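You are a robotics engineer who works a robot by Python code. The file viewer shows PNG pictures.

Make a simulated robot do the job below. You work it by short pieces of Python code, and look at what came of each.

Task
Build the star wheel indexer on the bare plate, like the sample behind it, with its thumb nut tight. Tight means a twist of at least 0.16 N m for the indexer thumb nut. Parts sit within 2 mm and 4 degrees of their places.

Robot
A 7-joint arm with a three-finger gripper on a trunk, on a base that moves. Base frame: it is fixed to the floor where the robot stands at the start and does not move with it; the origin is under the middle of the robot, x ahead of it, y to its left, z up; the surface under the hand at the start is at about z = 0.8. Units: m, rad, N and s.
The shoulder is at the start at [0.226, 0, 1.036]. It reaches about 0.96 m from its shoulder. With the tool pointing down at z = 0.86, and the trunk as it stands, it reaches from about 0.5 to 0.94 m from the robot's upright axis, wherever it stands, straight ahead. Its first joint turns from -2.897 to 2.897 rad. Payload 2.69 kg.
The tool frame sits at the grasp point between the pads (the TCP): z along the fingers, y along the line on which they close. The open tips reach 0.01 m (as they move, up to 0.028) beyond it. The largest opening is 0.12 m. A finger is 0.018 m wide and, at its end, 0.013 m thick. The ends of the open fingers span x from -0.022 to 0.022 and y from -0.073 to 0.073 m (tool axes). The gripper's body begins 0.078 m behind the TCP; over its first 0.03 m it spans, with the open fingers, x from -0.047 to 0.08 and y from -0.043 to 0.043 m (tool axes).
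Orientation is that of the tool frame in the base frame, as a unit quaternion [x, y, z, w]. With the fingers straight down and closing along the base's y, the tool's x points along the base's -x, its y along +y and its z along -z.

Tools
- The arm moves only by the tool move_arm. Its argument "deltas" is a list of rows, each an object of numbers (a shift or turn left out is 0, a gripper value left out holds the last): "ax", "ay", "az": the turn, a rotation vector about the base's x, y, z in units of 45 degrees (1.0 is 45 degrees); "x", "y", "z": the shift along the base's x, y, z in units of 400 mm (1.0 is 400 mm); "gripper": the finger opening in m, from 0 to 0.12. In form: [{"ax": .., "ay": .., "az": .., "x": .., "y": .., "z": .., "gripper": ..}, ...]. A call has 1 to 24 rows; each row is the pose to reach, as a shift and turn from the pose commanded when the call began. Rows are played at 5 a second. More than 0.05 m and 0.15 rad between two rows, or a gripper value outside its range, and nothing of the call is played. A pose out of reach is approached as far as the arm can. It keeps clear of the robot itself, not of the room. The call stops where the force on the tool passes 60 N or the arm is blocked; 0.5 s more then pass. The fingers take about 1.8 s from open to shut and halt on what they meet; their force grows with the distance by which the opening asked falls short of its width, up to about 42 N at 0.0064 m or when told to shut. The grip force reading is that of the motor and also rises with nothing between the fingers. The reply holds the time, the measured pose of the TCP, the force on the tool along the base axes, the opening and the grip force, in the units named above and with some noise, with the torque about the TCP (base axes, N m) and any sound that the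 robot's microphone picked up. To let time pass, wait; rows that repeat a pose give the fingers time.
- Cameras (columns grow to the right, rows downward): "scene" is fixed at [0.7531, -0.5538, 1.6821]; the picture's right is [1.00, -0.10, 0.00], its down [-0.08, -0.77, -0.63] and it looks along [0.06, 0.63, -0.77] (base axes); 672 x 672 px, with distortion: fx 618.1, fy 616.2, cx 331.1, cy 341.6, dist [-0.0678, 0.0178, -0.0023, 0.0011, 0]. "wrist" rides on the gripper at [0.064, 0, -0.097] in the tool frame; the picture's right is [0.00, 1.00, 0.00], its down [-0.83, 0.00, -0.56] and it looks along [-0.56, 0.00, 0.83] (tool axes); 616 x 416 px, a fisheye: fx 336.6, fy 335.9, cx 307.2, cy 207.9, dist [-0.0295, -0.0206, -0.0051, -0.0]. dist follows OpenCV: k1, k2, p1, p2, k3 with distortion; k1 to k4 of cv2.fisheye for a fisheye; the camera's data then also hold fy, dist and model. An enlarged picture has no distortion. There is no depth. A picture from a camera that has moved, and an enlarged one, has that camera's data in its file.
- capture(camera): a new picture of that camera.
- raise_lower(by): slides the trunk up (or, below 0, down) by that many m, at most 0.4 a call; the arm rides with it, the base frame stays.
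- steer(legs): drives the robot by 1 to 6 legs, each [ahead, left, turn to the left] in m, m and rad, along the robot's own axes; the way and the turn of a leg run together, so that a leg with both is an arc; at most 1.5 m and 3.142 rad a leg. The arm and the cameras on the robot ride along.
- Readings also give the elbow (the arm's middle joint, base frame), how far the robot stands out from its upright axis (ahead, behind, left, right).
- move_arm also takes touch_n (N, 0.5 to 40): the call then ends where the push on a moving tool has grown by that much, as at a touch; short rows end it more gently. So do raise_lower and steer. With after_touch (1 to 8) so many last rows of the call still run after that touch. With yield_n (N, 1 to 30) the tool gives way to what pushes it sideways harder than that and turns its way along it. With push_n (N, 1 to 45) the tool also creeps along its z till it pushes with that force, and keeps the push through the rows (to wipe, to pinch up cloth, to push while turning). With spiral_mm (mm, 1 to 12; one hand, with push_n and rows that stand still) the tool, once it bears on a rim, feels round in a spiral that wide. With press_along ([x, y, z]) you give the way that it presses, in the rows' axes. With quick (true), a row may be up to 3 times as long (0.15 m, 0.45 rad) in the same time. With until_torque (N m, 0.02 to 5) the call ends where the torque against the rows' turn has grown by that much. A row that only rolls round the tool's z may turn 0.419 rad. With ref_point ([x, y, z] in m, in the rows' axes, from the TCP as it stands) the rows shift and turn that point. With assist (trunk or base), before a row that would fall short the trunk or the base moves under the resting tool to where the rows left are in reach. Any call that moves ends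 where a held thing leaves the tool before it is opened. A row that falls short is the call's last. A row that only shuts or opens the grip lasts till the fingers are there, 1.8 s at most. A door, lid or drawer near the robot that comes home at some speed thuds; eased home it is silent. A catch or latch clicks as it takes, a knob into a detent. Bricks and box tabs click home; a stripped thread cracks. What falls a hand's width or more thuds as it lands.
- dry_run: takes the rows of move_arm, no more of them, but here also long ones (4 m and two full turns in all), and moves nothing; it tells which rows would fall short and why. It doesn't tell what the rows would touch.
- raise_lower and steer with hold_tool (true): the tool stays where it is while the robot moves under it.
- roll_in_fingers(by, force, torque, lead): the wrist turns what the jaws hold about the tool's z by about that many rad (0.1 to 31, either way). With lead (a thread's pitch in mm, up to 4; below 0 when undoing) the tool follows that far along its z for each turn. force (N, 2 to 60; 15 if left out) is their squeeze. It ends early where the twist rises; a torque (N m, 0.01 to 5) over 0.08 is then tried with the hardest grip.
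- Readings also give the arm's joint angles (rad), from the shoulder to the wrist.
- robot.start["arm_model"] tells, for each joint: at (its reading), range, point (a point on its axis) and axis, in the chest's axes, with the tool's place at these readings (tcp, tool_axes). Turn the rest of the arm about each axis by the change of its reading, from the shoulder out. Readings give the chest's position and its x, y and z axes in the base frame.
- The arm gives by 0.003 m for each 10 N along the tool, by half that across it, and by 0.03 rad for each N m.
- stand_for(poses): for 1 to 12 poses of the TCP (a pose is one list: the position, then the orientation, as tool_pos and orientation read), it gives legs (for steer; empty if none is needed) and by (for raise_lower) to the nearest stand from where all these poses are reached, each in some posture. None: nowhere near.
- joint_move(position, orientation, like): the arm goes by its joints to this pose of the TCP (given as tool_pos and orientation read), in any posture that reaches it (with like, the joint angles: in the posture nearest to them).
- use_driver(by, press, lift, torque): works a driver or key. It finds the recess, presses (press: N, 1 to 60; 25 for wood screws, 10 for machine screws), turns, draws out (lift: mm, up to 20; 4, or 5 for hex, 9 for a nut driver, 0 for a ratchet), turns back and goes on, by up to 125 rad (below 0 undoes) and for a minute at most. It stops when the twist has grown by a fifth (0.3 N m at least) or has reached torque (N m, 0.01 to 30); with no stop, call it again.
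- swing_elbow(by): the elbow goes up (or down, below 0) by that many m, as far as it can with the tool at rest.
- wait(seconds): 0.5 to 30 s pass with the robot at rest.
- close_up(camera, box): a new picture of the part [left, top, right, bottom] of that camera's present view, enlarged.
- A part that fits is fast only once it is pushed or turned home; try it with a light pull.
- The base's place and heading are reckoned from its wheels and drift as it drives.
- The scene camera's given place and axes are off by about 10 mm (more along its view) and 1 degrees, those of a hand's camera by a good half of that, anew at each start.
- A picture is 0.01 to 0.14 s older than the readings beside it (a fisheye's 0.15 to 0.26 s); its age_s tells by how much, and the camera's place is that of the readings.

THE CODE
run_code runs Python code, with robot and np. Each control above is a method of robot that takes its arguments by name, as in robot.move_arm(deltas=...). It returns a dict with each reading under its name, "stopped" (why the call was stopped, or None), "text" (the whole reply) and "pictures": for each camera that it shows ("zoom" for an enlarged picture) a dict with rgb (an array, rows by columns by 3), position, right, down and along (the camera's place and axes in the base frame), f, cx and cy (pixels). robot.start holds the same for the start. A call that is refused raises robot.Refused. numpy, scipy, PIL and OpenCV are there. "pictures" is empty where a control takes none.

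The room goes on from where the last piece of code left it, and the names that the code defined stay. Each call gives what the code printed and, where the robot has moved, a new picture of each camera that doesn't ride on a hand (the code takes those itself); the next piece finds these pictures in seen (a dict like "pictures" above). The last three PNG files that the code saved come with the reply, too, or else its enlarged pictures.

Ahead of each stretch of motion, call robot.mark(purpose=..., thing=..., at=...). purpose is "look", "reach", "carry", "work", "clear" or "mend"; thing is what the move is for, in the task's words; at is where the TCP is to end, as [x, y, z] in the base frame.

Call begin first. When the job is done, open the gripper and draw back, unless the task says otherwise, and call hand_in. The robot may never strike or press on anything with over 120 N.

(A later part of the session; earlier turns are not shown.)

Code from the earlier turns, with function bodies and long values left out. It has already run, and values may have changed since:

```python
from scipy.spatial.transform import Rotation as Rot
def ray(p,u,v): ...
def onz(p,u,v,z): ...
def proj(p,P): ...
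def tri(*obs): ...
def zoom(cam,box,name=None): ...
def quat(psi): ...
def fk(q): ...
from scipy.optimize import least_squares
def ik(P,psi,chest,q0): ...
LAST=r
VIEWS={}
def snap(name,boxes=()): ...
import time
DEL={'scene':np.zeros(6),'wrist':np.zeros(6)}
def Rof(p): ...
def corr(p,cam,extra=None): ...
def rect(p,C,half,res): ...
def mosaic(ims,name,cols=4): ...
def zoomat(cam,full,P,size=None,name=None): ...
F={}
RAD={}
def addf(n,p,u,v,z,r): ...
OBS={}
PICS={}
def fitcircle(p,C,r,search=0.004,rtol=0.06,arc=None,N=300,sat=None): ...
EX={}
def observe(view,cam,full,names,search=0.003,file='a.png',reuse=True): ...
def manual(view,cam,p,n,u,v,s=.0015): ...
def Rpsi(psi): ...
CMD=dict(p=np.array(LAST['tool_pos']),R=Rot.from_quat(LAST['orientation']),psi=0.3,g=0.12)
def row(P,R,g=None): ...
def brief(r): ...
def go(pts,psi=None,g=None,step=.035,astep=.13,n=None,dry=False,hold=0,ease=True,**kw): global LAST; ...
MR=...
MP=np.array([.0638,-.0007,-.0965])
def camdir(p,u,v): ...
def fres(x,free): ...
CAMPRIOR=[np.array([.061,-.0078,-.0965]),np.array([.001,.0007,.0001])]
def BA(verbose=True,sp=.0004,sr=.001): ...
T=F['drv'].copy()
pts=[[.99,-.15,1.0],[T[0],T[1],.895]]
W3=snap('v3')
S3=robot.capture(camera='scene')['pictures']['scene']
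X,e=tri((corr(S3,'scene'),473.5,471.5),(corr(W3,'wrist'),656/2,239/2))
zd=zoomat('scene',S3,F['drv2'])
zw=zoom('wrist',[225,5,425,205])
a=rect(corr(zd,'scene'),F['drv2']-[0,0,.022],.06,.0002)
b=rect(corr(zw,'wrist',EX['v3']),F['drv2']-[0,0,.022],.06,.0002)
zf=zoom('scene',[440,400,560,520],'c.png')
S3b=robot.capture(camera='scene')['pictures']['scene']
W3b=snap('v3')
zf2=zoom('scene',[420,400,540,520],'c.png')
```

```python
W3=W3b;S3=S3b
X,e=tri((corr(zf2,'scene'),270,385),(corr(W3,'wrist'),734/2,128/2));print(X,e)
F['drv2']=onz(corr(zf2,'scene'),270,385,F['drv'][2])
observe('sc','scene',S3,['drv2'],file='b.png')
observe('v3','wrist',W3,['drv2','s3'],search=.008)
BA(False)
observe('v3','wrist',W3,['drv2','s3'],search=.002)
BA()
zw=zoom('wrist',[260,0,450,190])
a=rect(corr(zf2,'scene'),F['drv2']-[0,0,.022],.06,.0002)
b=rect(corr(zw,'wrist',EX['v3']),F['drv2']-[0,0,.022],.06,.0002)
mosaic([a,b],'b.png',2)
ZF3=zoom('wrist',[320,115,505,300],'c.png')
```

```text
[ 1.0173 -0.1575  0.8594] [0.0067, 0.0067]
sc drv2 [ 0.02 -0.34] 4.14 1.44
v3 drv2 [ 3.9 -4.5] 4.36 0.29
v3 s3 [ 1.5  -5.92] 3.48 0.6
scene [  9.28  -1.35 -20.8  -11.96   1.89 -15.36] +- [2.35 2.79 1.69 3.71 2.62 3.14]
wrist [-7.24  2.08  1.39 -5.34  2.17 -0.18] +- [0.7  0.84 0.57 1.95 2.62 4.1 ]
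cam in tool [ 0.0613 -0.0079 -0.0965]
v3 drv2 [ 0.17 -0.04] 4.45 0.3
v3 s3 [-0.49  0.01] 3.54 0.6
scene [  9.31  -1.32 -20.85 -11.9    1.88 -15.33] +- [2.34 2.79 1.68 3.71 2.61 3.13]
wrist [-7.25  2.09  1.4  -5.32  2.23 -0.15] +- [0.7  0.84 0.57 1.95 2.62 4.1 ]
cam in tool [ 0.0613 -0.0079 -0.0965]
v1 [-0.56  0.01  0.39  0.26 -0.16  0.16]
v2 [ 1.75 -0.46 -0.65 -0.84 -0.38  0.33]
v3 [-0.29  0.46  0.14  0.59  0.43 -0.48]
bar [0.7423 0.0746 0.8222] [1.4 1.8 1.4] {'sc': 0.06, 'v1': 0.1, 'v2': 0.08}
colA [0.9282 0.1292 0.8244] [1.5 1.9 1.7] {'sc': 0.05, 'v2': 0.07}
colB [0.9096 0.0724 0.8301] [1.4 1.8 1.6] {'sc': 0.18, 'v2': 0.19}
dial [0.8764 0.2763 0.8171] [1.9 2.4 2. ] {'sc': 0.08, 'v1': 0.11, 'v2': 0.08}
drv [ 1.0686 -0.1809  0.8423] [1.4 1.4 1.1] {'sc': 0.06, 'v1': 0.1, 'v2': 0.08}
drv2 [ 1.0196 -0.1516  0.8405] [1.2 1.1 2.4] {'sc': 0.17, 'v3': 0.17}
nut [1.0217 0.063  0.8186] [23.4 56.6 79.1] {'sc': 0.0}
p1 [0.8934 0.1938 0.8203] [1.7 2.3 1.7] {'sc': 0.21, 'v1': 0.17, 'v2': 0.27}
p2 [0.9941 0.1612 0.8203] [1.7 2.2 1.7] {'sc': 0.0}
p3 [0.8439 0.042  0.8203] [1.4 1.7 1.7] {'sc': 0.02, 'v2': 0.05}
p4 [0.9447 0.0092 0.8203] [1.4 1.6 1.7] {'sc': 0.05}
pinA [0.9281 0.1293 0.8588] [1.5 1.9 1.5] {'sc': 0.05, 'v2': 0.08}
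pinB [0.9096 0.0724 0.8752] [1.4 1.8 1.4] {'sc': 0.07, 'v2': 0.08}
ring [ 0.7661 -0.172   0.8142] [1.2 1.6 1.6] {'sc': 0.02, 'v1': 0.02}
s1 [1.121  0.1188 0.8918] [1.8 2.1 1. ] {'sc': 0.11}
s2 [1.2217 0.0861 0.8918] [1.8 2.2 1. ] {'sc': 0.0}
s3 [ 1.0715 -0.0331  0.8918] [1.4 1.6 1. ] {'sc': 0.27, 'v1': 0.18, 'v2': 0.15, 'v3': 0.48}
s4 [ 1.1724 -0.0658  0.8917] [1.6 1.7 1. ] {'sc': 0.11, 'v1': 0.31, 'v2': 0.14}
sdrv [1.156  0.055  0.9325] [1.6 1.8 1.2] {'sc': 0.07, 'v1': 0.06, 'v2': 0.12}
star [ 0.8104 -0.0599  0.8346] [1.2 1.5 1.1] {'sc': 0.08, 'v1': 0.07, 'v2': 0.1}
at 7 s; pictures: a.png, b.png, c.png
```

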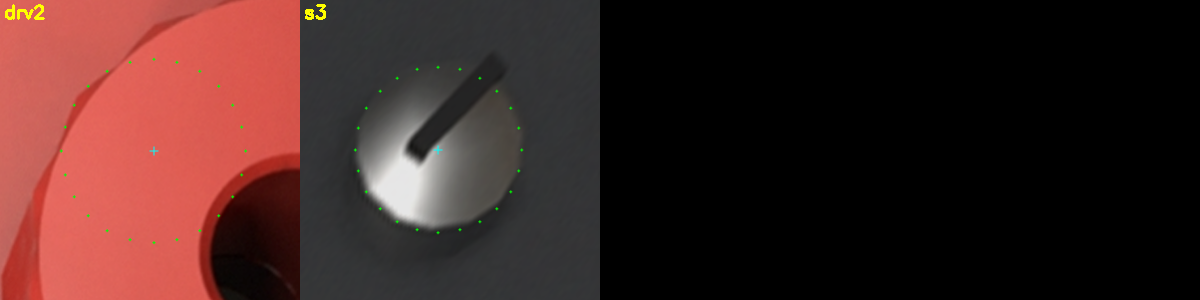

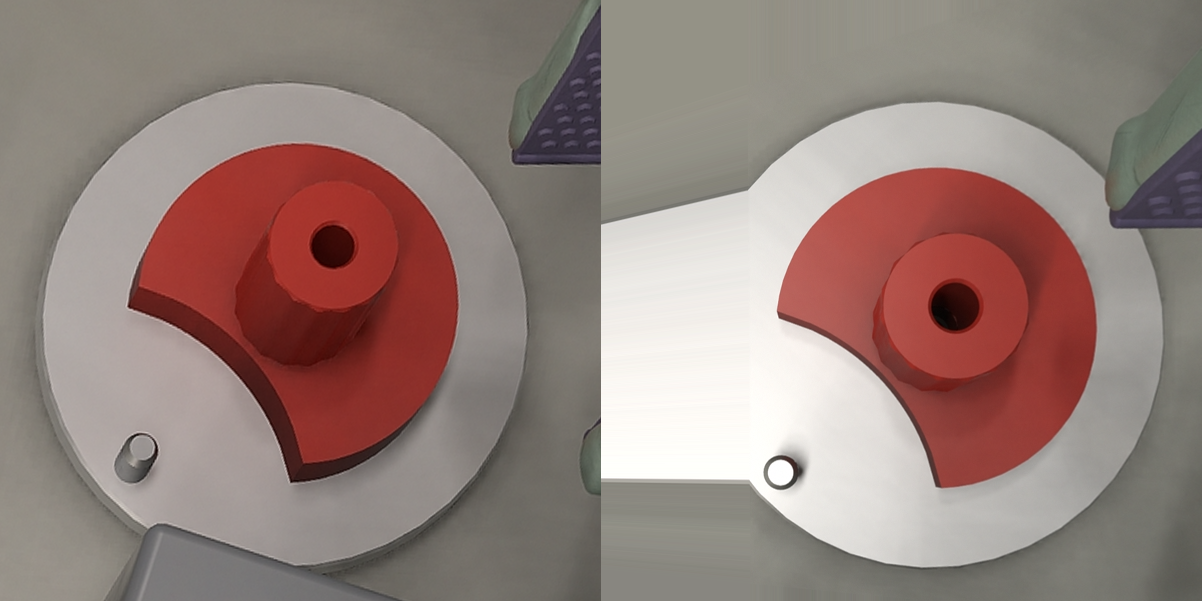

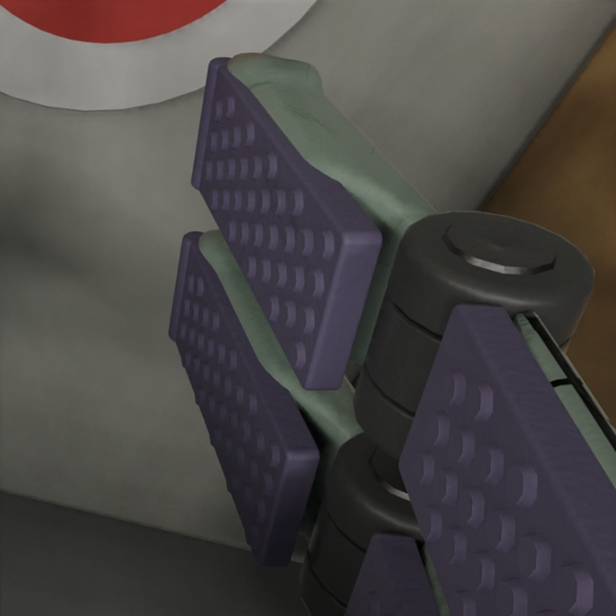

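```python
VP={'v1':(.01,.01),'v2':(.0007,.0015)}
def BA(verbose=True,sp=.0004,sr=.001):
    names=sorted({n for v,n in OBS});views=sorted({v for (v,n),o in OBS.items() if o['cam']=='wrist'})
    x0=np.r_[DEL['scene'],DEL['wrist'],np.concatenate([EX.get(v,np.zeros(6)) for v in views]),np.concatenate([F[n] for n in names])]
    def un(x):
        k=12+6*len(views);return {'scene':x[:6],'wrist':x[6:12]},dict(zip(views,x[12:k].reshape(-1,6))),dict(zip(names,x[k:].reshape(-1,3)))
    def res(x,det=False):
        D,E,P=un(x);out=[];dd={};RD={k:Rot.from_rotvec(d[3:]).as_matrix() for k,d in D.items()};RE={k:Rot.from_rotvec(d[3:]).as_matrix() for k,d in E.items()}
        for (v,n),o in OBS.items():
            pos=o['pos']+o['R']@D[o['cam']][:3];d=o['R']@RD[o['cam']]@o['d']
            if v in E: pos=pos+E[v][:3];d=RE[v]@d
            w=P[n]-pos;e=w-d*(w@d);out.append(e/o['s']);dd[(v,n)]=e
        if det: return dd
        out+=[D['scene'][:3]/.012,D['scene'][3:]/.017,(MP+MR@D['wrist'][:3]-CAMPRIOR[0])/CAMPRIOR[1],D['wrist'][3:]/.01]
        for v in views: a,b=VP.get(v,(sp,sr));out+=[E[v][:3]/a,E[v][3:]/b]
        for n in names: out.append((P[n]-F[n])/.1)
        for a,b in COAX:
            if a in P and b in P: out.append((P[a]-P[b])[:2]/.0002)
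        for a,b in SAMEZ:
            if a in P and b in P: out.append((P[a]-P[b])[2:]/.0002)
        for g in 'ps':
            for i in '234': out.append([(P[g+i][2]-P[g+'1'][2])/.0002])
        for i in '234': out.append([(np.linalg.norm(P['p'+i]-P['p1'])-np.linalg.norm(P['s'+i]-P['s1']))/.0002])
        return np.concatenate(out)
    s=least_squares(res,x0,loss='soft_l1',f_scale=2,x_scale=1e-3);D,E,P=un(s.x);dd=res(s.x,True)
    sd=np.sqrt(np.diag(np.linalg.inv(s.jac.T@s.jac)));sD,sE,sP=un(sd)
    DEL.update(D);EX.update(E);F.update(P)
    for k in D: print(k,(D[k]*1000).round(2),'+-',(sD[k]*1000).round(2))
    print('cam in tool',MP+MR@D['wrist'][:3],'cost',s.cost)
    if verbose:
        for v in views: print(v,(E[v]*1000).round(2))
        for n in (names if verbose is True else verbose): print(n,P[n].round(4),(sP[n]*1000).round(1),{v:round(float(np.linalg.norm(e))*1000,2) for (v,m),e in dd.items() if m==n})
COAX=[('pinA','colA'),('pinB','colB')];SAMEZ=[('drv','drv2')]
manual('v3','wrist',W3,'drv2',734/2-.25,128/2-.25,.0004)
BA(False)
observe('v3','wrist',W3,['drv2','s3'],search=.002)
BA()
a=rect(corr(zf2,'scene'),F['drv2']-[0,0,.022],.06,.0002)
b=rect(corr(zw,'wrist',EX['v3']),F['drv2']-[0,0,.022],.06,.0002)
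mosaic([a,b],'b.png',2)
c3=corr(W3,'wrist',EX['v3']);Rt=Rof(W3)@MR.T;Tp=W3['position']-Rt@MP+EX['v3'][:3];print(Tp)
for s,w in [((380,323),(210,62)),((443,320),(192,184)),((472,316),(185,235))]:
    X,e=tri((corr(zf2,'scene'),*s),(corr(ZF3,'wrist',EX['v3']),*w));print(Rt.T@(X-Tp),e)
```

```text
scene [ -0.4   -7.15 -22.48 -19.55  13.99  -5.53] +- [3.93 4.52 3.6  5.96 5.21 5.12]
wrist [ -7.13   2.22   1.48  -5.48 -13.47   8.49] +- [0.7  0.83 0.56 3.66 5.01 7.33]
cam in tool [ 0.0611 -0.0078 -0.0965] cost 58.926568121472314
v3 drv2 [0.3  1.29] 4.35 0.28
v3 s3 [-0.52  0.37] 3.45 0.6
scene [  1.23  -5.14 -24.13 -16.41  11.33  -7.62] +- [3.45 4.32 2.87 5.64 4.41 4.21]
wrist [-7.12  2.25  1.5  -5.53 -9.02  7.26] +- [0.7  0.83 0.56 3.55 3.71 6.84]
cam in tool [ 0.0611 -0.0078 -0.0965] cost 12.980013077118494
v1 [-5.39  1.64  2.17  0.32 -2.52  0.08]
v2 [ 0.49 -0.38  0.29 -0.25 -0.96  1.  ]
v3 [-0.14  0.13 -0.12  0.11  0.37 -0.54]
bar [0.7437 0.0751 0.8204] [2.1 2.4 1.8] {'sc': 0.06, 'v1': 0.06, 'v2': 0.07}
colA [0.9309 0.1273 0.8232] [2.2 1.9 2.2] {'sc': 0.05, 'v2': 0.09}
colB [0.9116 0.0705 0.8293] [2.  1.8 2. ] {'sc': 0.17, 'v2': 0.18}
dial [0.8809 0.2758 0.8148] [3.  2.7 2.7] {'sc': 0.07, 'v1': 0.07, 'v2': 0.1}
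drv [ 1.0683 -0.1855  0.8427] [1.4 1.2 1.1] {'sc': 0.04, 'v1': 0.07, 'v2': 0.05}
drv2 [ 1.0187 -0.1563  0.8427] [1.3 1.2 1.1] {'sc': 0.13, 'v3': 0.13}
nut [1.0242 0.0601 0.8174] [24.3 55.9 79.3] {'sc': 0.0}
p1 [0.8968 0.1924 0.8187] [2.6 2.5 2.2] {'sc': 0.23, 'v1': 0.12, 'v2': 0.23}
p2 [0.9977 0.1589 0.8187] [2.5 2.2 2.2] {'sc': 0.0}
p3 [0.8455 0.0412 0.8187] [1.9 1.8 2.2] {'sc': 0.04, 'v2': 0.04}
p4 [0.9464 0.0072 0.8188] [1.7 1.6 2.2] {'sc': 0.07}
pinA [0.9308 0.1273 0.8579] [2.2 1.9 1.9] {'sc': 0.04, 'v2': 0.09}
pinB [0.9115 0.0705 0.8747] [2.  1.8 1.6] {'sc': 0.07, 'v2': 0.1}
ring [ 0.7648 -0.1727  0.8131] [1.4 2.2 1.8] {'sc': 0.04, 'v1': 0.04}
s1 [1.1239 0.1142 0.8921] [2.5 1.9 1.3] {'sc': 0.06}
s2 [1.2247 0.0805 0.8921] [2.5 1.9 1.3] {'sc': 0.0}
s3 [ 1.0726 -0.037   0.8921] [1.6 1.2 1.3] {'sc': 0.39, 'v1': 0.23, 'v2': 0.09, 'v3': 0.46}
s4 [ 1.1738 -0.0709  0.892 ] [1.7 1.4 1.3] {'sc': 0.09, 'v1': 0.2, 'v2': 0.07}
sdrv [1.1586 0.0507 0.9324] [2.  1.6 1.8] {'sc': 0.06, 'v1': 0.07, 'v2': 0.08}
star [ 0.8105 -0.0609  0.8337] [1.6 1.9 1.3] {'sc': 0.06, 'v1': 0.09, 'v2': 0.03}
[ 1.064  -0.1761  0.8938]
[0.0179 0.025  0.0279] [0.0, 0.0]
[-0.0004  0.0248  0.0285] [0.0005, 0.0005]
[-0.0079  0.0242  0.0263] [0.0005, 0.0005]
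at 7 s; pictures: a.png, b.png
```

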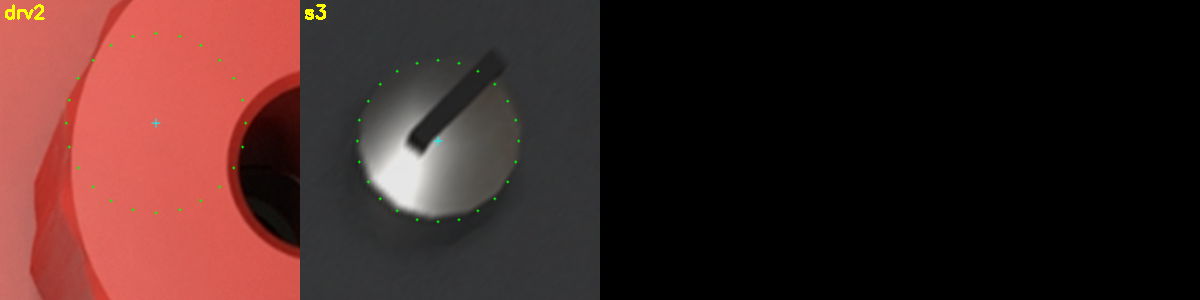

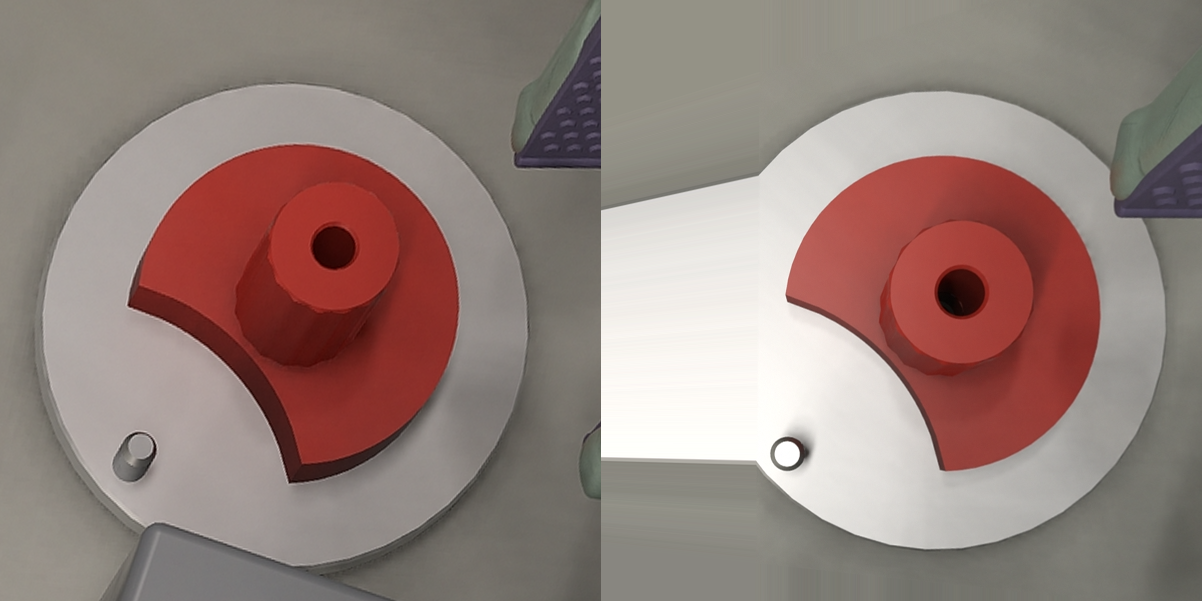

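```python
def fromrect(view,cam,z,C,half,res,n,px,py,s=.0002):
    N=int(round(2*half/res))+1;c=corr(z,cam,EX.get(view));P=np.array([C[0]+(px-(N-1)/2)*res,C[1]-(py-(N-1)/2)*res,C[2]])
    d=Rof(c).T@(P-c['position']);OBS[(view,n)]=dict(cam=cam,d=d/np.linalg.norm(d),pos=np.array(z['position']),R=Rof(z),s=s);F.setdefault(n,P)
C=F['drv2']-[0,0,.022]
for n,s,w in [('dpin',(141,444),(787,453)),('h1',(139,287),(786,295)),('h2',(302,464),(945,470))]:
    fromrect('sc','scene',zf2,C,.06,.0002,n,*s);fromrect('v3','wrist',zw,C,.06,.0002,n,w[0]-601,w[1])
fromrect('v3','wrist',zw,C,.06,.0002,'drv2',961-601,291)
ZA=zoom('wrist',[456,215,616,375],'a.png');ZB=zoom('wrist',[456,70,616,230],'b.png')
VP['v3']=(.02,.02)
BA(['drv2','dpin','h1','h2','s3','pinA','pinB'])
ZC=zoom('scene',[455,330,567,442],'c.png')
```

```text
scene [  5.66  -1.83   0.2  -12.13   4.15 -10.92] +- [ 4.24  4.45 10.55  6.23  5.91  7.01]
wrist [-7.11  2.28  1.53 -3.64 -0.63  2.98] +- [0.7  0.83 0.56 4.4  6.73 7.66]
cam in tool [ 0.061  -0.0078 -0.0965] cost 24.211051317446135
v1 [-0.11  6.49 -1.13  0.36 -1.23 -0.89]
v2 [ 0.01 -0.04 -0.01 -0.   -0.06  0.14]
v3 [-15.6    6.88   3.74   5.04   1.9  -57.01]
drv2 [ 1.0103 -0.1521  0.8517] [3.7 2.8 4.8] {'sc': 0.33, 'v3': 1.17}
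dpin [ 0.9801 -0.1784  0.8269] [3.4 2.9 5.5] {'sc': 0.27, 'v3': 0.27}
h1 [ 0.981  -0.1462  0.8229] [3.4 2.9 5.6] {'sc': 0.17, 'v3': 0.17}
h2 [ 1.0108 -0.1831  0.829 ] [3.8 3.  5.5] {'sc': 0.23, 'v3': 0.23}
s3 [ 1.0617 -0.0366  0.8997] [4.4 3.3 4.2] {'sc': 0.17, 'v1': 0.14, 'v2': 0.13, 'v3': 0.31}
pinA [0.9231 0.1212 0.8681] [3.3 4.7 4.8] {'sc': 0.04, 'v2': 0.06}
pinB [0.9049 0.0661 0.8842] [2.9 3.9 4.5] {'sc': 0.07, 'v2': 0.07}
at 7 s; pictures: a.png, b.png, c.png
```

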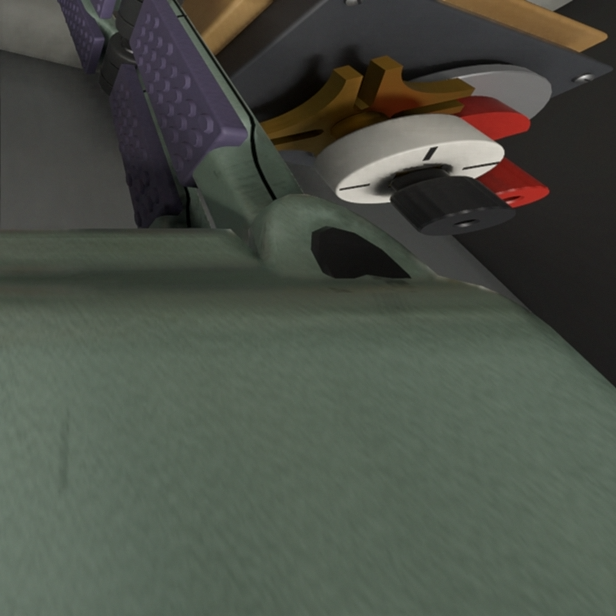

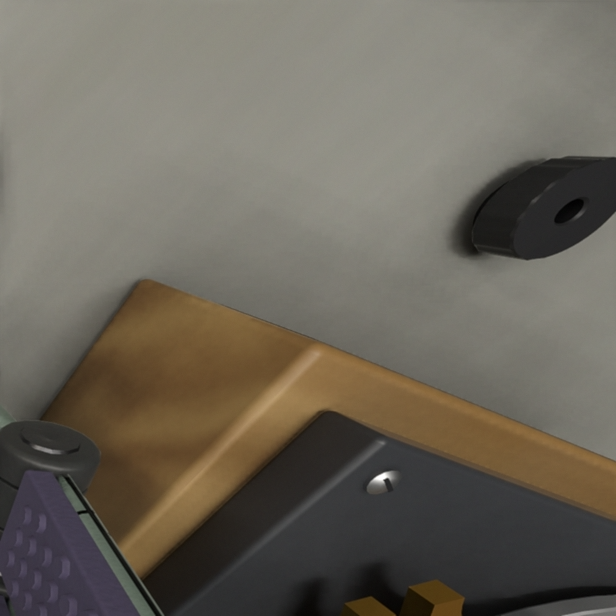

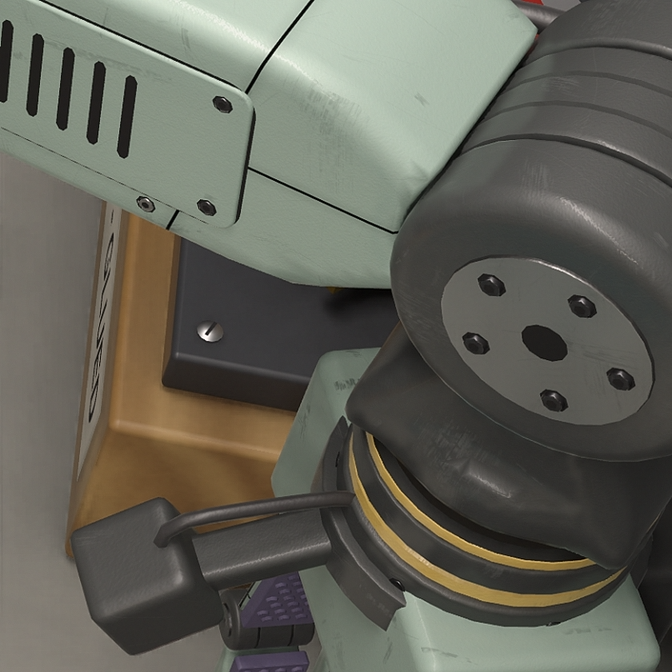

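```python
def settle(t=.5):
    global LAST
    LAST=robot.wait(seconds=t);brief(LAST);return LAST
settle()
for k in list(OBS):
    if k[0]=='v3' or k[1] in('drv2','dpin','h1','h2'): OBS.pop(k);PICS.pop(k,None)
for n in ('dpin','h1','h2'):F.pop(n)
EX.pop('v3');VP.pop('v3')
S3=robot.capture(camera='scene')['pictures']['scene'];W3=snap('v3');print({k:v for k,v in W3.items() if k!='rgb'})
zf2=zoom('scene',[420,400,540,520],'c.png');zw=zoom('wrist',[270,0,460,190],'b.png')
```

```text
{'stopped': None, 'clock': 7.5, 'tool_pos': [1.0641, -0.1774, 0.894], 'orientation': [0.001, 1.0, -0.002, 0.003], 'force': [0.6, -0.3, -0.5], 'moment': [-0.01, -0.02, 0.01], 'gripper_width': 0.0498, 'grip_force': 0.1, 'joint angles': [-0.208, 1.693, 1.504, 0.96, 1.508, 1.689, 2.389], 'elbow': [0.7785, 0.0428, 1.0819], 'chest position': [0.323, 0.0011, 1.0372]}
{'position': array([ 0.9997, -0.1766,  0.9902]), 'right': array([-0.0047,  1.    , -0.0044]), 'down': array([0.828 , 0.0064, 0.5608]), 'along': array([ 0.5608, -0.001 , -0.828 ]), 'f': 336.6, 'cx': 307.2, 'cy': 207.9, 'fy': 335.9, 'dist': array([-0.0295, -0.0206, -0.0051, -0.    ]), 'model': 'fisheye', 'age_s': 0.25}
at 7 s; pictures: scene, w.png, c.png, b.png
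```

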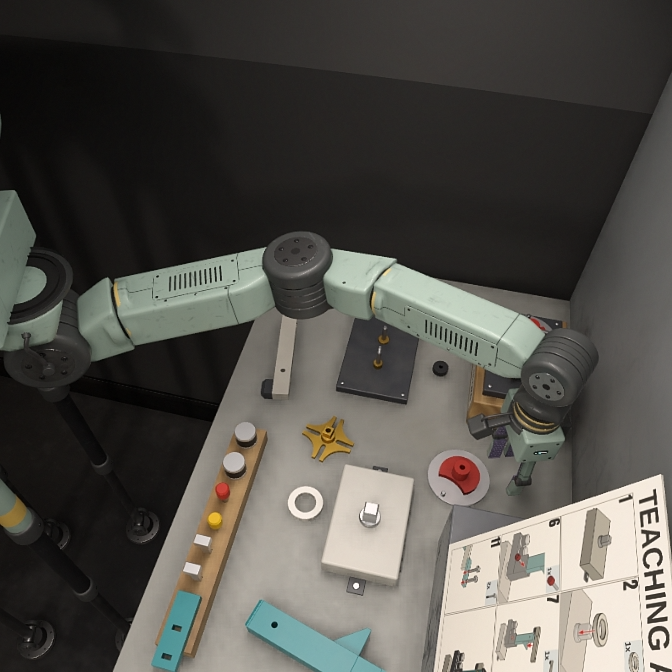

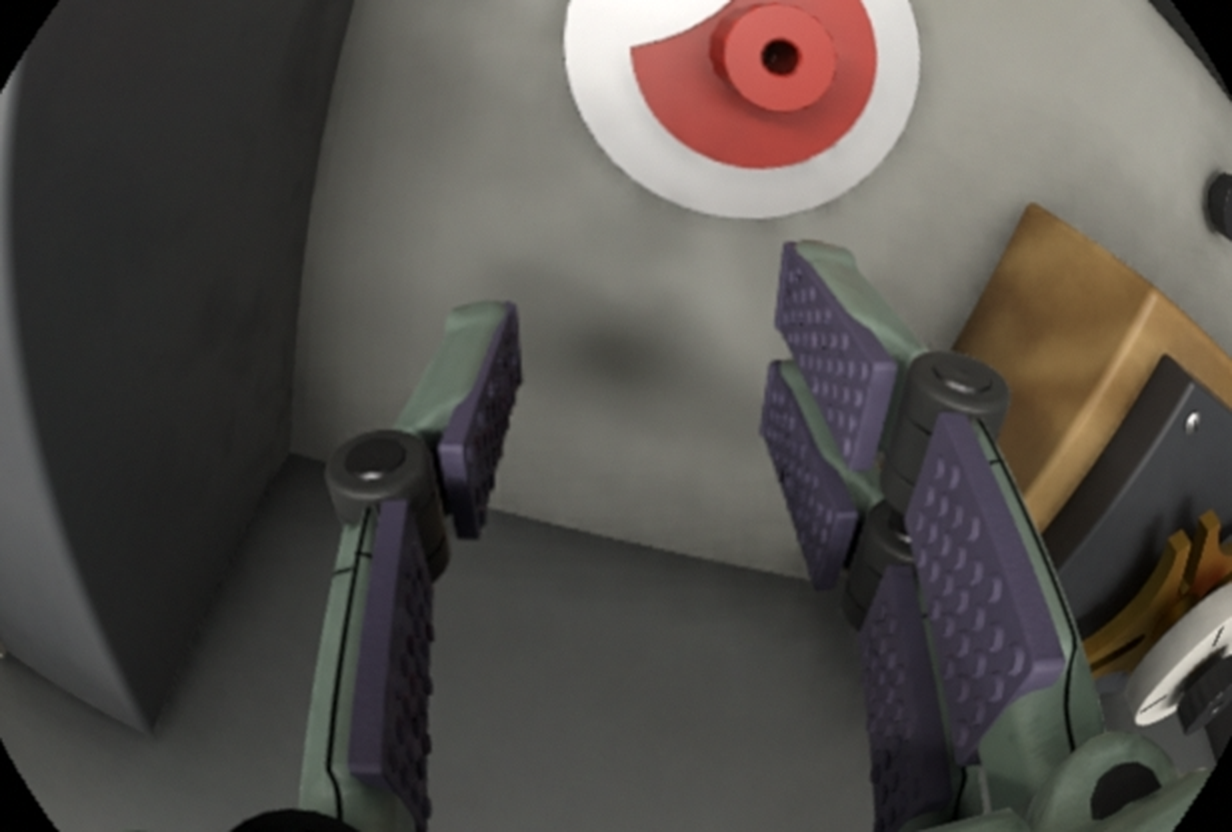

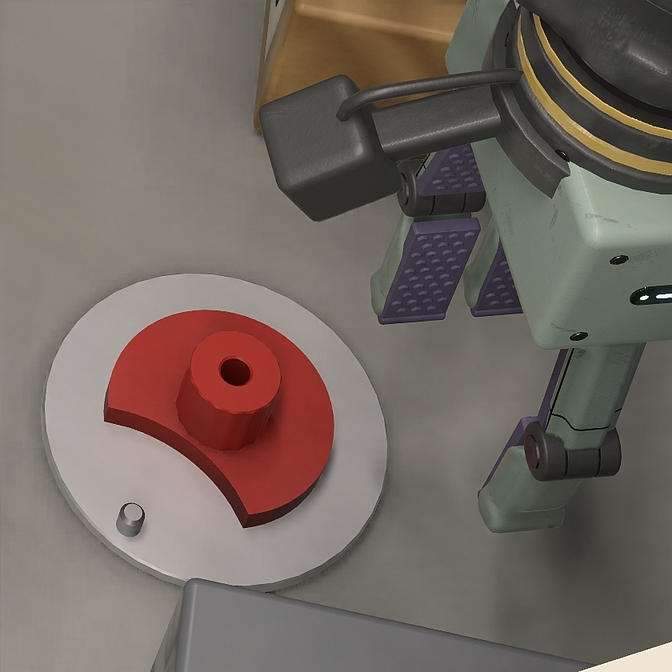

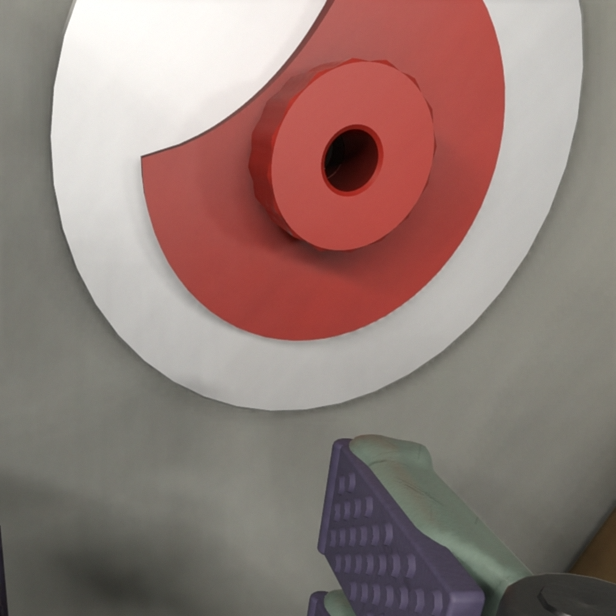

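```python
BA(False)
F['drv2']=onz(corr(zf2,'scene'),235,370,F['drv'][2])
P0=fitcircle(corr(zf2,'scene'),F['drv2'],.0042)[0]
settle()
S3=robot.capture(camera='scene')['pictures']['scene'];W3=snap('v3');print(W3['position'],W3['right'],W3['along'])
zf2=zoom('scene',[420,400,540,520]);zw=zoom('wrist',[270,0,460,190]);ZF3=zoom('wrist',[320,115,505,300])
print('moved',fitcircle(corr(zf2,'scene'),F['drv2'],.0042)[0]-P0)
observe('sc','scene',S3,['drv2'])
ZA=zoom('wrist',[456,215,616,375]);ZB=zoom('wrist',[456,70,616,230])
manual('v3','wrist',zw,'drv2',352,160,.0002);manual('v3','wrist',ZB,'s3',383,482,.0003);manual('v3','wrist',ZB,'nut',571,210,.0003);manual('v3','wrist',ZA,'s1',584,77,.0005);manual('v3','wrist',ZA,'sdrv',511,197,.0004)
BA(False)
observe('v3','wrist',W3,['drv2','s3'])
BA()
a=rect(corr(zf2,'scene'),F['drv2']-[0,0,.022],.06,.0002)
b=rect(corr(zw,'wrist',EX['v3']),F['drv2']-[0,0,.022],.06,.0002)
mosaic([a,b],'b.png',2)
Rt=Rof(W3)@MR.T;Tp=W3['position']-Rt@MP+EX['v3'][:3];print(Tp)
for s,w in [((380,322),(210,62)),((443,319),(192,184)),((472,315),(185,235))]:
    X,e=tri((corr(zf2,'scene'),*s),(corr(ZF3,'wrist',EX['v3']),*w));print(Rt.T@(X-Tp),e)
```

```text
scene [  5.81  -1.61  -0.32 -11.81   3.75 -10.33] +- [ 4.25  4.46 10.8   6.24  5.92  7.03]
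wrist [-7.11  2.27  1.52 -2.86 -0.25  3.15] +- [0.7  0.83 0.56 4.39 6.75 7.68]
cam in tool [ 0.061  -0.0078 -0.0965] cost 5.167546993474199
{'stopped': None, 'clock': 8.0, 'tool_pos': [1.064, -0.1774, 0.894], 'orientation': [0.001, 1.0, -0.002, 0.002], 'force': [0.3, -1.1, 0.1], 'moment': [0.0, -0.02, 0.0], 'gripper_width': 0.0498, 'grip_force': 0.1, 'joint angles': [-0.208, 1.693, 1.504, 0.96, 1.508, 1.689, 2.389], 'elbow': [0.7785, 0.0428, 1.0819], 'chest position': [0.323, 0.0011, 1.0372]}
[ 0.9996 -0.1766  0.9902] [-0.0047  1.     -0.0043] [ 0.5607 -0.001  -0.828 ]
moved [ 0. -0.  0.]
sc drv2 [-0.18 -0.52] 4.05 1.43
scene [  5.58  -1.09 -24.31 -10.58   4.82 -11.91] +- [3.13 3.35 2.76 4.15 3.92 3.82]
wrist [-7.11  2.25  1.51 -4.31 -0.11  5.2 ] +- [0.7  0.83 0.56 3.22 2.92 5.41]
cam in tool [ 0.0611 -0.0078 -0.0965] cost 13.63231390543385
v3 drv2 [ 0.17 -0.3 ] 4.16 1.3
v3 s3 [-0.02 -0.34] 3.56 0.59
scene [  5.72  -1.62 -24.95 -11.46   4.51 -11.78] +- [3.11 3.35 2.73 4.13 3.88 3.79]
wrist [-7.1   2.27  1.52 -3.34 -1.19  4.73] +- [0.7  0.83 0.56 3.23 2.9  5.38]
cam in tool [ 0.061  -0.0078 -0.0965] cost 13.388865095375113
v1 [-4.34  0.27  1.51  0.09 -2.26  1.32]
v2 [ 0.3  -0.08  0.02 -0.32 -1.05  2.19]
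v3 [-0.09  0.04 -0.02  0.2   0.42 -0.93]
bar [0.741  0.077  0.8206] [1.9 2.  1.6] {'sc': 0.05, 'v1': 0.06, 'v2': 0.08}
colA [0.9282 0.1306 0.8234] [2.  1.7 1.8] {'sc': 0.06, 'v2': 0.07}
colB [0.9092 0.0734 0.8293] [1.8 1.5 1.6] {'sc': 0.17, 'v2': 0.17}
dial [0.8769 0.2793 0.8156] [2.6 2.4 2.1] {'sc': 0.07, 'v1': 0.07, 'v2': 0.1}
drv [ 1.0681 -0.1817  0.841 ] [1.3 1.  1. ] {'sc': 0.05, 'v1': 0.06, 'v2': 0.04}
drv2 [ 1.0093 -0.1476  0.841 ] [1.3 1.  1. ] {'sc': 0.09, 'v3': 0.09}
nut [1.0215 0.0627 0.8189] [1.9 1.6 1.5] {'sc': 0.04, 'v3': 0.16}
p1 [0.8936 0.196  0.8189] [2.3 2.2 1.8] {'sc': 0.22, 'v1': 0.15, 'v2': 0.25}
p2 [0.9948 0.1628 0.8189] [2.3 2.  1.8] {'sc': 0.01}
p3 [0.8432 0.0436 0.8189] [1.7 1.6 1.8] {'sc': 0.04, 'v2': 0.04}
p4 [0.9444 0.0101 0.8189] [1.6 1.4 1.8] {'sc': 0.09}
pinA [0.9281 0.1306 0.858 ] [2.  1.7 1.6] {'sc': 0.05, 'v2': 0.06}
pinB [0.9092 0.0734 0.8746] [1.8 1.5 1.4] {'sc': 0.09, 'v2': 0.09}
ring [ 0.764  -0.1712  0.8121] [1.4 1.7 1.7] {'sc': 0.05, 'v1': 0.05}
s1 [1.1223 0.1197 0.8905] [2.2 1.7 1.1] {'sc': 0.12, 'v3': 0.18}
s2 [1.2234 0.0863 0.8905] [2.3 1.8 1.2] {'sc': 0.01}
s3 [ 1.0722 -0.0329  0.8905] [1.5 1.1 1.1] {'sc': 0.08, 'v1': 0.14, 'v2': 0.05, 'v3': 0.14}
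s4 [ 1.1732 -0.0663  0.8905] [1.6 1.3 1.1] {'sc': 0.05, 'v1': 0.16, 'v2': 0.13}
sdrv [1.157  0.0551 0.9318] [1.8 1.5 1.4] {'sc': 0.1, 'v1': 0.08, 'v2': 0.06, 'v3': 1.1}
star [ 0.809  -0.0588  0.8331] [1.5 1.5 1.2] {'sc': 0.06, 'v1': 0.08, 'v2': 0.03}
[ 1.064  -0.1761  0.8941]
[0.0215 0.0235 0.0191] [0.0002, 0.0002]
[0.0033 0.024  0.0212] [0.0002, 0.0002]
[-0.0044  0.0239  0.0202] [0.0001, 0.0001]
at 8 s; pictures: scene, w.png, a.png, b.png
```

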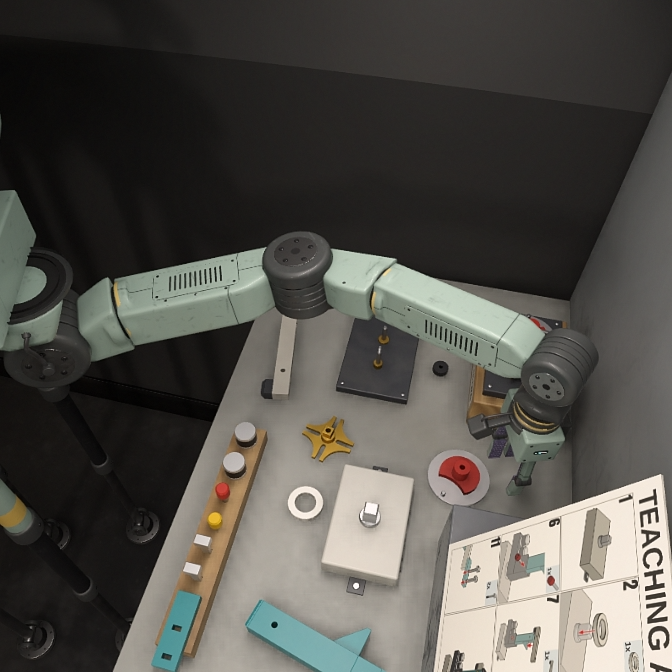

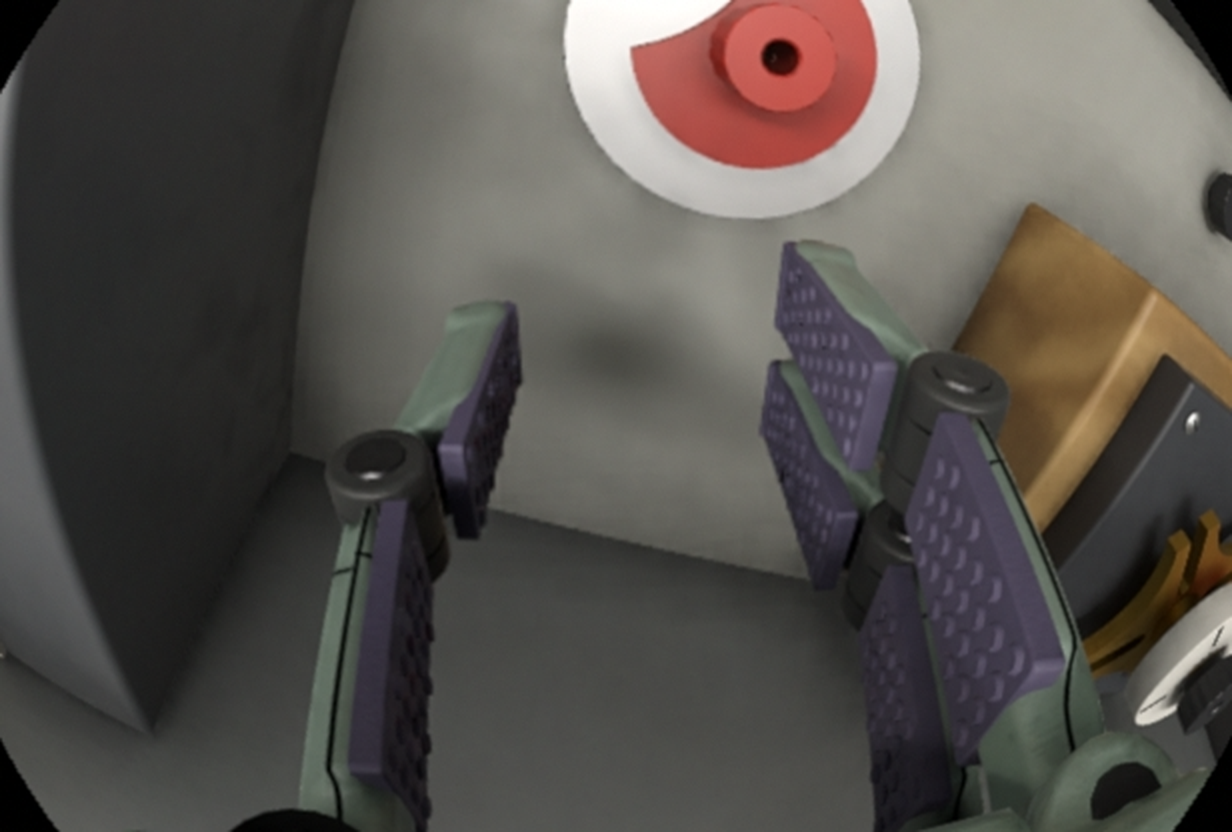

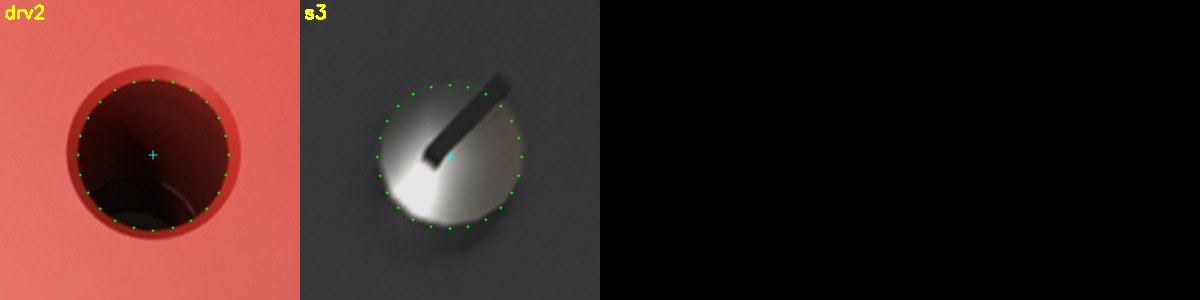

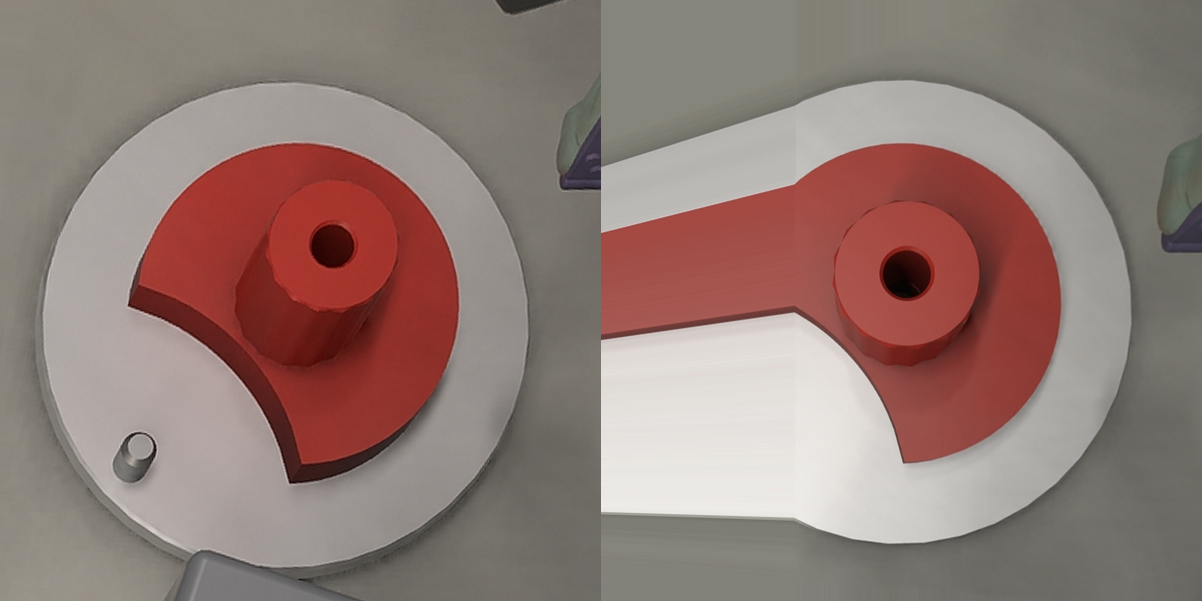

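```python
def E0(v):
    rr=VIEWS[v]['r'];pp=VIEWS[v]['p'];Rt=Rot.from_quat(rr['orientation']).as_matrix()
    return np.r_[np.array(rr['tool_pos'])+Rt@MP-pp['position'],Rot.from_matrix(Rt@MR@Rof(pp).T).as_rotvec()]
ALPHA=1.0
def BA(verbose=True,sp=.0004,sr=.001):
    names=sorted({n for v,n in OBS});views=sorted({v for (v,n),o in OBS.items() if o['cam']=='wrist'});EE={v:ALPHA*E0(v) for v in views}
    x0=np.r_[DEL['scene'],DEL['wrist'],np.concatenate([EX.get(v,np.zeros(6)) for v in views]),np.concatenate([F[n] for n in names])]
    def un(x):
        k=12+6*len(views);return {'scene':x[:6],'wrist':x[6:12]},dict(zip(views,x[12:k].reshape(-1,6))),dict(zip(names,x[k:].reshape(-1,3)))
    def res(x,det=False):
        D,E,P=un(x);out=[];dd={};RD={k:Rot.from_rotvec(d[3:]).as_matrix() for k,d in D.items()};RE={k:Rot.from_rotvec(d[3:]).as_matrix() for k,d in E.items()}
        for (v,n),o in OBS.items():
            pos=o['pos']+o['R']@D[o['cam']][:3];d=o['R']@RD[o['cam']]@o['d']
            if v in E: pos=pos+E[v][:3];d=RE[v]@d
            w=P[n]-pos;e=w-d*(w@d);out.append(e/o['s']);dd[(v,n)]=e
        if det: return dd
        out+=[D['scene'][:3]/.015,D['scene'][3:]/.017,(MP+MR@D['wrist'][:3]-CAMPRIOR[0])/CAMPRIOR[1],D['wrist'][3:]/.01]
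        for v in views: a,b=VP.get(v,(sp,sr));out+=[(E[v]-EE[v])[:3]/a,(E[v]-EE[v])[3:]/b]
        for n in names: out.append((P[n]-F[n])/.1)
        for a,b in COAX:
            if a in P and b in P: out.append((P[a]-P[b])[:2]/.0002)
        for a,b in SAMEZ:
            if a in P and b in P: out.append((P[a]-P[b])[2:]/.0002)
        for g in 'ps':
            for i in '234': out.append([(P[g+i][2]-P[g+'1'][2])/.0002])
        for i in '234': out.append([(np.linalg.norm(P['p'+i]-P['p1'])-np.linalg.norm(P['s'+i]-P['s1']))/.0002])
        return np.concatenate(out)
    s=least_squares(res,x0,loss='soft_l1',f_scale=2,x_scale=1e-3);D,E,P=un(s.x);dd=res(s.x,True)
    sd=np.sqrt(np.diag(np.linalg.inv(s.jac.T@s.jac)));sD,sE,sP=un(sd)
    DEL.update(D);EX.update(E);F.update(P)
    for k in D: print(k,(D[k]*1000).round(2),'+-',(sD[k]*1000).round(2))
    print('cam in tool',MP+MR@D['wrist'][:3],'cost',s.cost)
    if verbose:
        for v in views: print(v,(E[v]*1000).round(2),(E0(v)*1000).round(2))
        for n in (names if verbose is True else verbose): print(n,P[n].round(4),(sP[n]*1000).round(1),{v:round(float(np.linalg.norm(e))*1000,2) for (v,m),e in dd.items() if m==n})
OBS.pop(('v3','sdrv'))
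for ALPHA in (0,1.0): BA(['drv2','pinA','pinB'])
def aim(P):
    "command that should make the reading come to P"
    return np.array(P)+CMD['p']-np.array(LAST['tool_pos'])
T=F['drv2'].copy();print(CMD['p']-LAST['tool_pos'])
robot.mark(purpose='reach',thing='driver wheel of the indexer',at=[float(T[0]),float(T[1]),0.845])
r=go([aim([T[0]+.015,T[1]-.008,.886]),aim([T[0],T[1],.869])],0,.044,step=.022,hold=1)
W4=snap('v4');print(E0('v4')*1000)
EX['v4']=E0('v4')
observe('v4','wrist',W4,['drv2','s3','nut'])
```

```text
scene [  5.64  -2.13 -25.36 -11.86   4.77 -11.12] +- [3.18 3.46 2.75 4.29 4.   3.88]
wrist [-7.11  2.27  1.52 -4.1  -1.13  4.39] +- [0.7  0.83 0.56 3.2  2.89 5.59]
cam in tool [ 0.061  -0.0078 -0.0965] cost 8.33680053173698
v1 [-4.49  0.32  1.64  0.23 -1.49  0.22] [-0.39  0.62  0.   -0.89  0.66  0.63]
v2 [ 0.26 -0.09  0.07 -0.19 -0.47  1.19] [ 0.28 -0.36  0.31  0.4  -2.11  0.41]
v3 [-0.08  0.04 -0.04  0.12  0.17 -0.55] [ 0.21 -0.99  0.05 -0.25  3.02 -3.4 ]
drv2 [ 1.0095 -0.1477  0.8409] [1.3 1.  1. ] {'sc': 0.06, 'v3': 0.06}
pinA [0.9284 0.1306 0.8579] [2.1 1.7 1.7] {'sc': 0.05, 'v2': 0.07}
pinB [0.9095 0.0735 0.8745] [1.8 1.5 1.5] {'sc': 0.08, 'v2': 0.08}
scene [  4.03  -0.64 -25.89 -10.06   7.17  -7.18] +- [3.21 3.49 2.72 4.35 4.06 3.94]
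wrist [-7.09  2.27  1.52 -1.95 -1.44  8.05] +- [0.7  0.83 0.56 3.18 2.89 5.71]
cam in tool [ 0.061  -0.0078 -0.0965] cost 7.288719798177041
v1 [-5.01  0.31  1.66  0.22 -2.87 -0.9 ] [-0.39  0.62  0.   -0.89  0.66  0.63]
v2 [ 0.41 -0.52  0.24  0.1  -2.08  0.11] [ 0.28 -0.36  0.31  0.4  -2.11  0.41]
v3 [ 0.17 -0.92  0.05 -0.1   3.01 -3.32] [ 0.21 -0.99  0.05 -0.25  3.02 -3.4 ]
drv2 [ 1.0093 -0.1484  0.8408] [1.3 1.  1. ] {'sc': 0.02, 'v3': 0.02}
pinA [0.9295 0.1303 0.8583] [2.1 1.7 1.7] {'sc': 0.05, 'v2': 0.06}
pinB [0.9103 0.0731 0.875 ] [1.9 1.5 1.5] {'sc': 0.07, 'v2': 0.07}
[0.001  0.0014 0.001 ]
{'stopped': None, 'clock': 9.3, 'tool_pos': [1.0081, -0.1477, 0.869], 'orientation': [0.0, 1.0, -0.001, 0.001], 'force': [0.2, -0.6, 1.3], 'moment': [0.02, -0.01, -0.02], 'gripper_width': 0.0439, 'grip_force': 0.1, 'joint angles': [-0.419, 1.66, 1.501, 1.339, 1.501, 1.656, 2.222], 'elbow': [0.762, 0.1161, 1.0712], 'chest position': [0.3231, 0.0012, 1.0372]}
[-0.4929  0.0929 -0.3266  0.8034 -1.2472 -2.0691]
v4 drv2 [2.61 2.87] 4.32 0.28
v4 s3 [ 2.64 -2.97] 3.4 0.3
v4 nut [1.16 0.47] 12.68 0.17
at 9 s; pictures: scene, w.png, a.png
```

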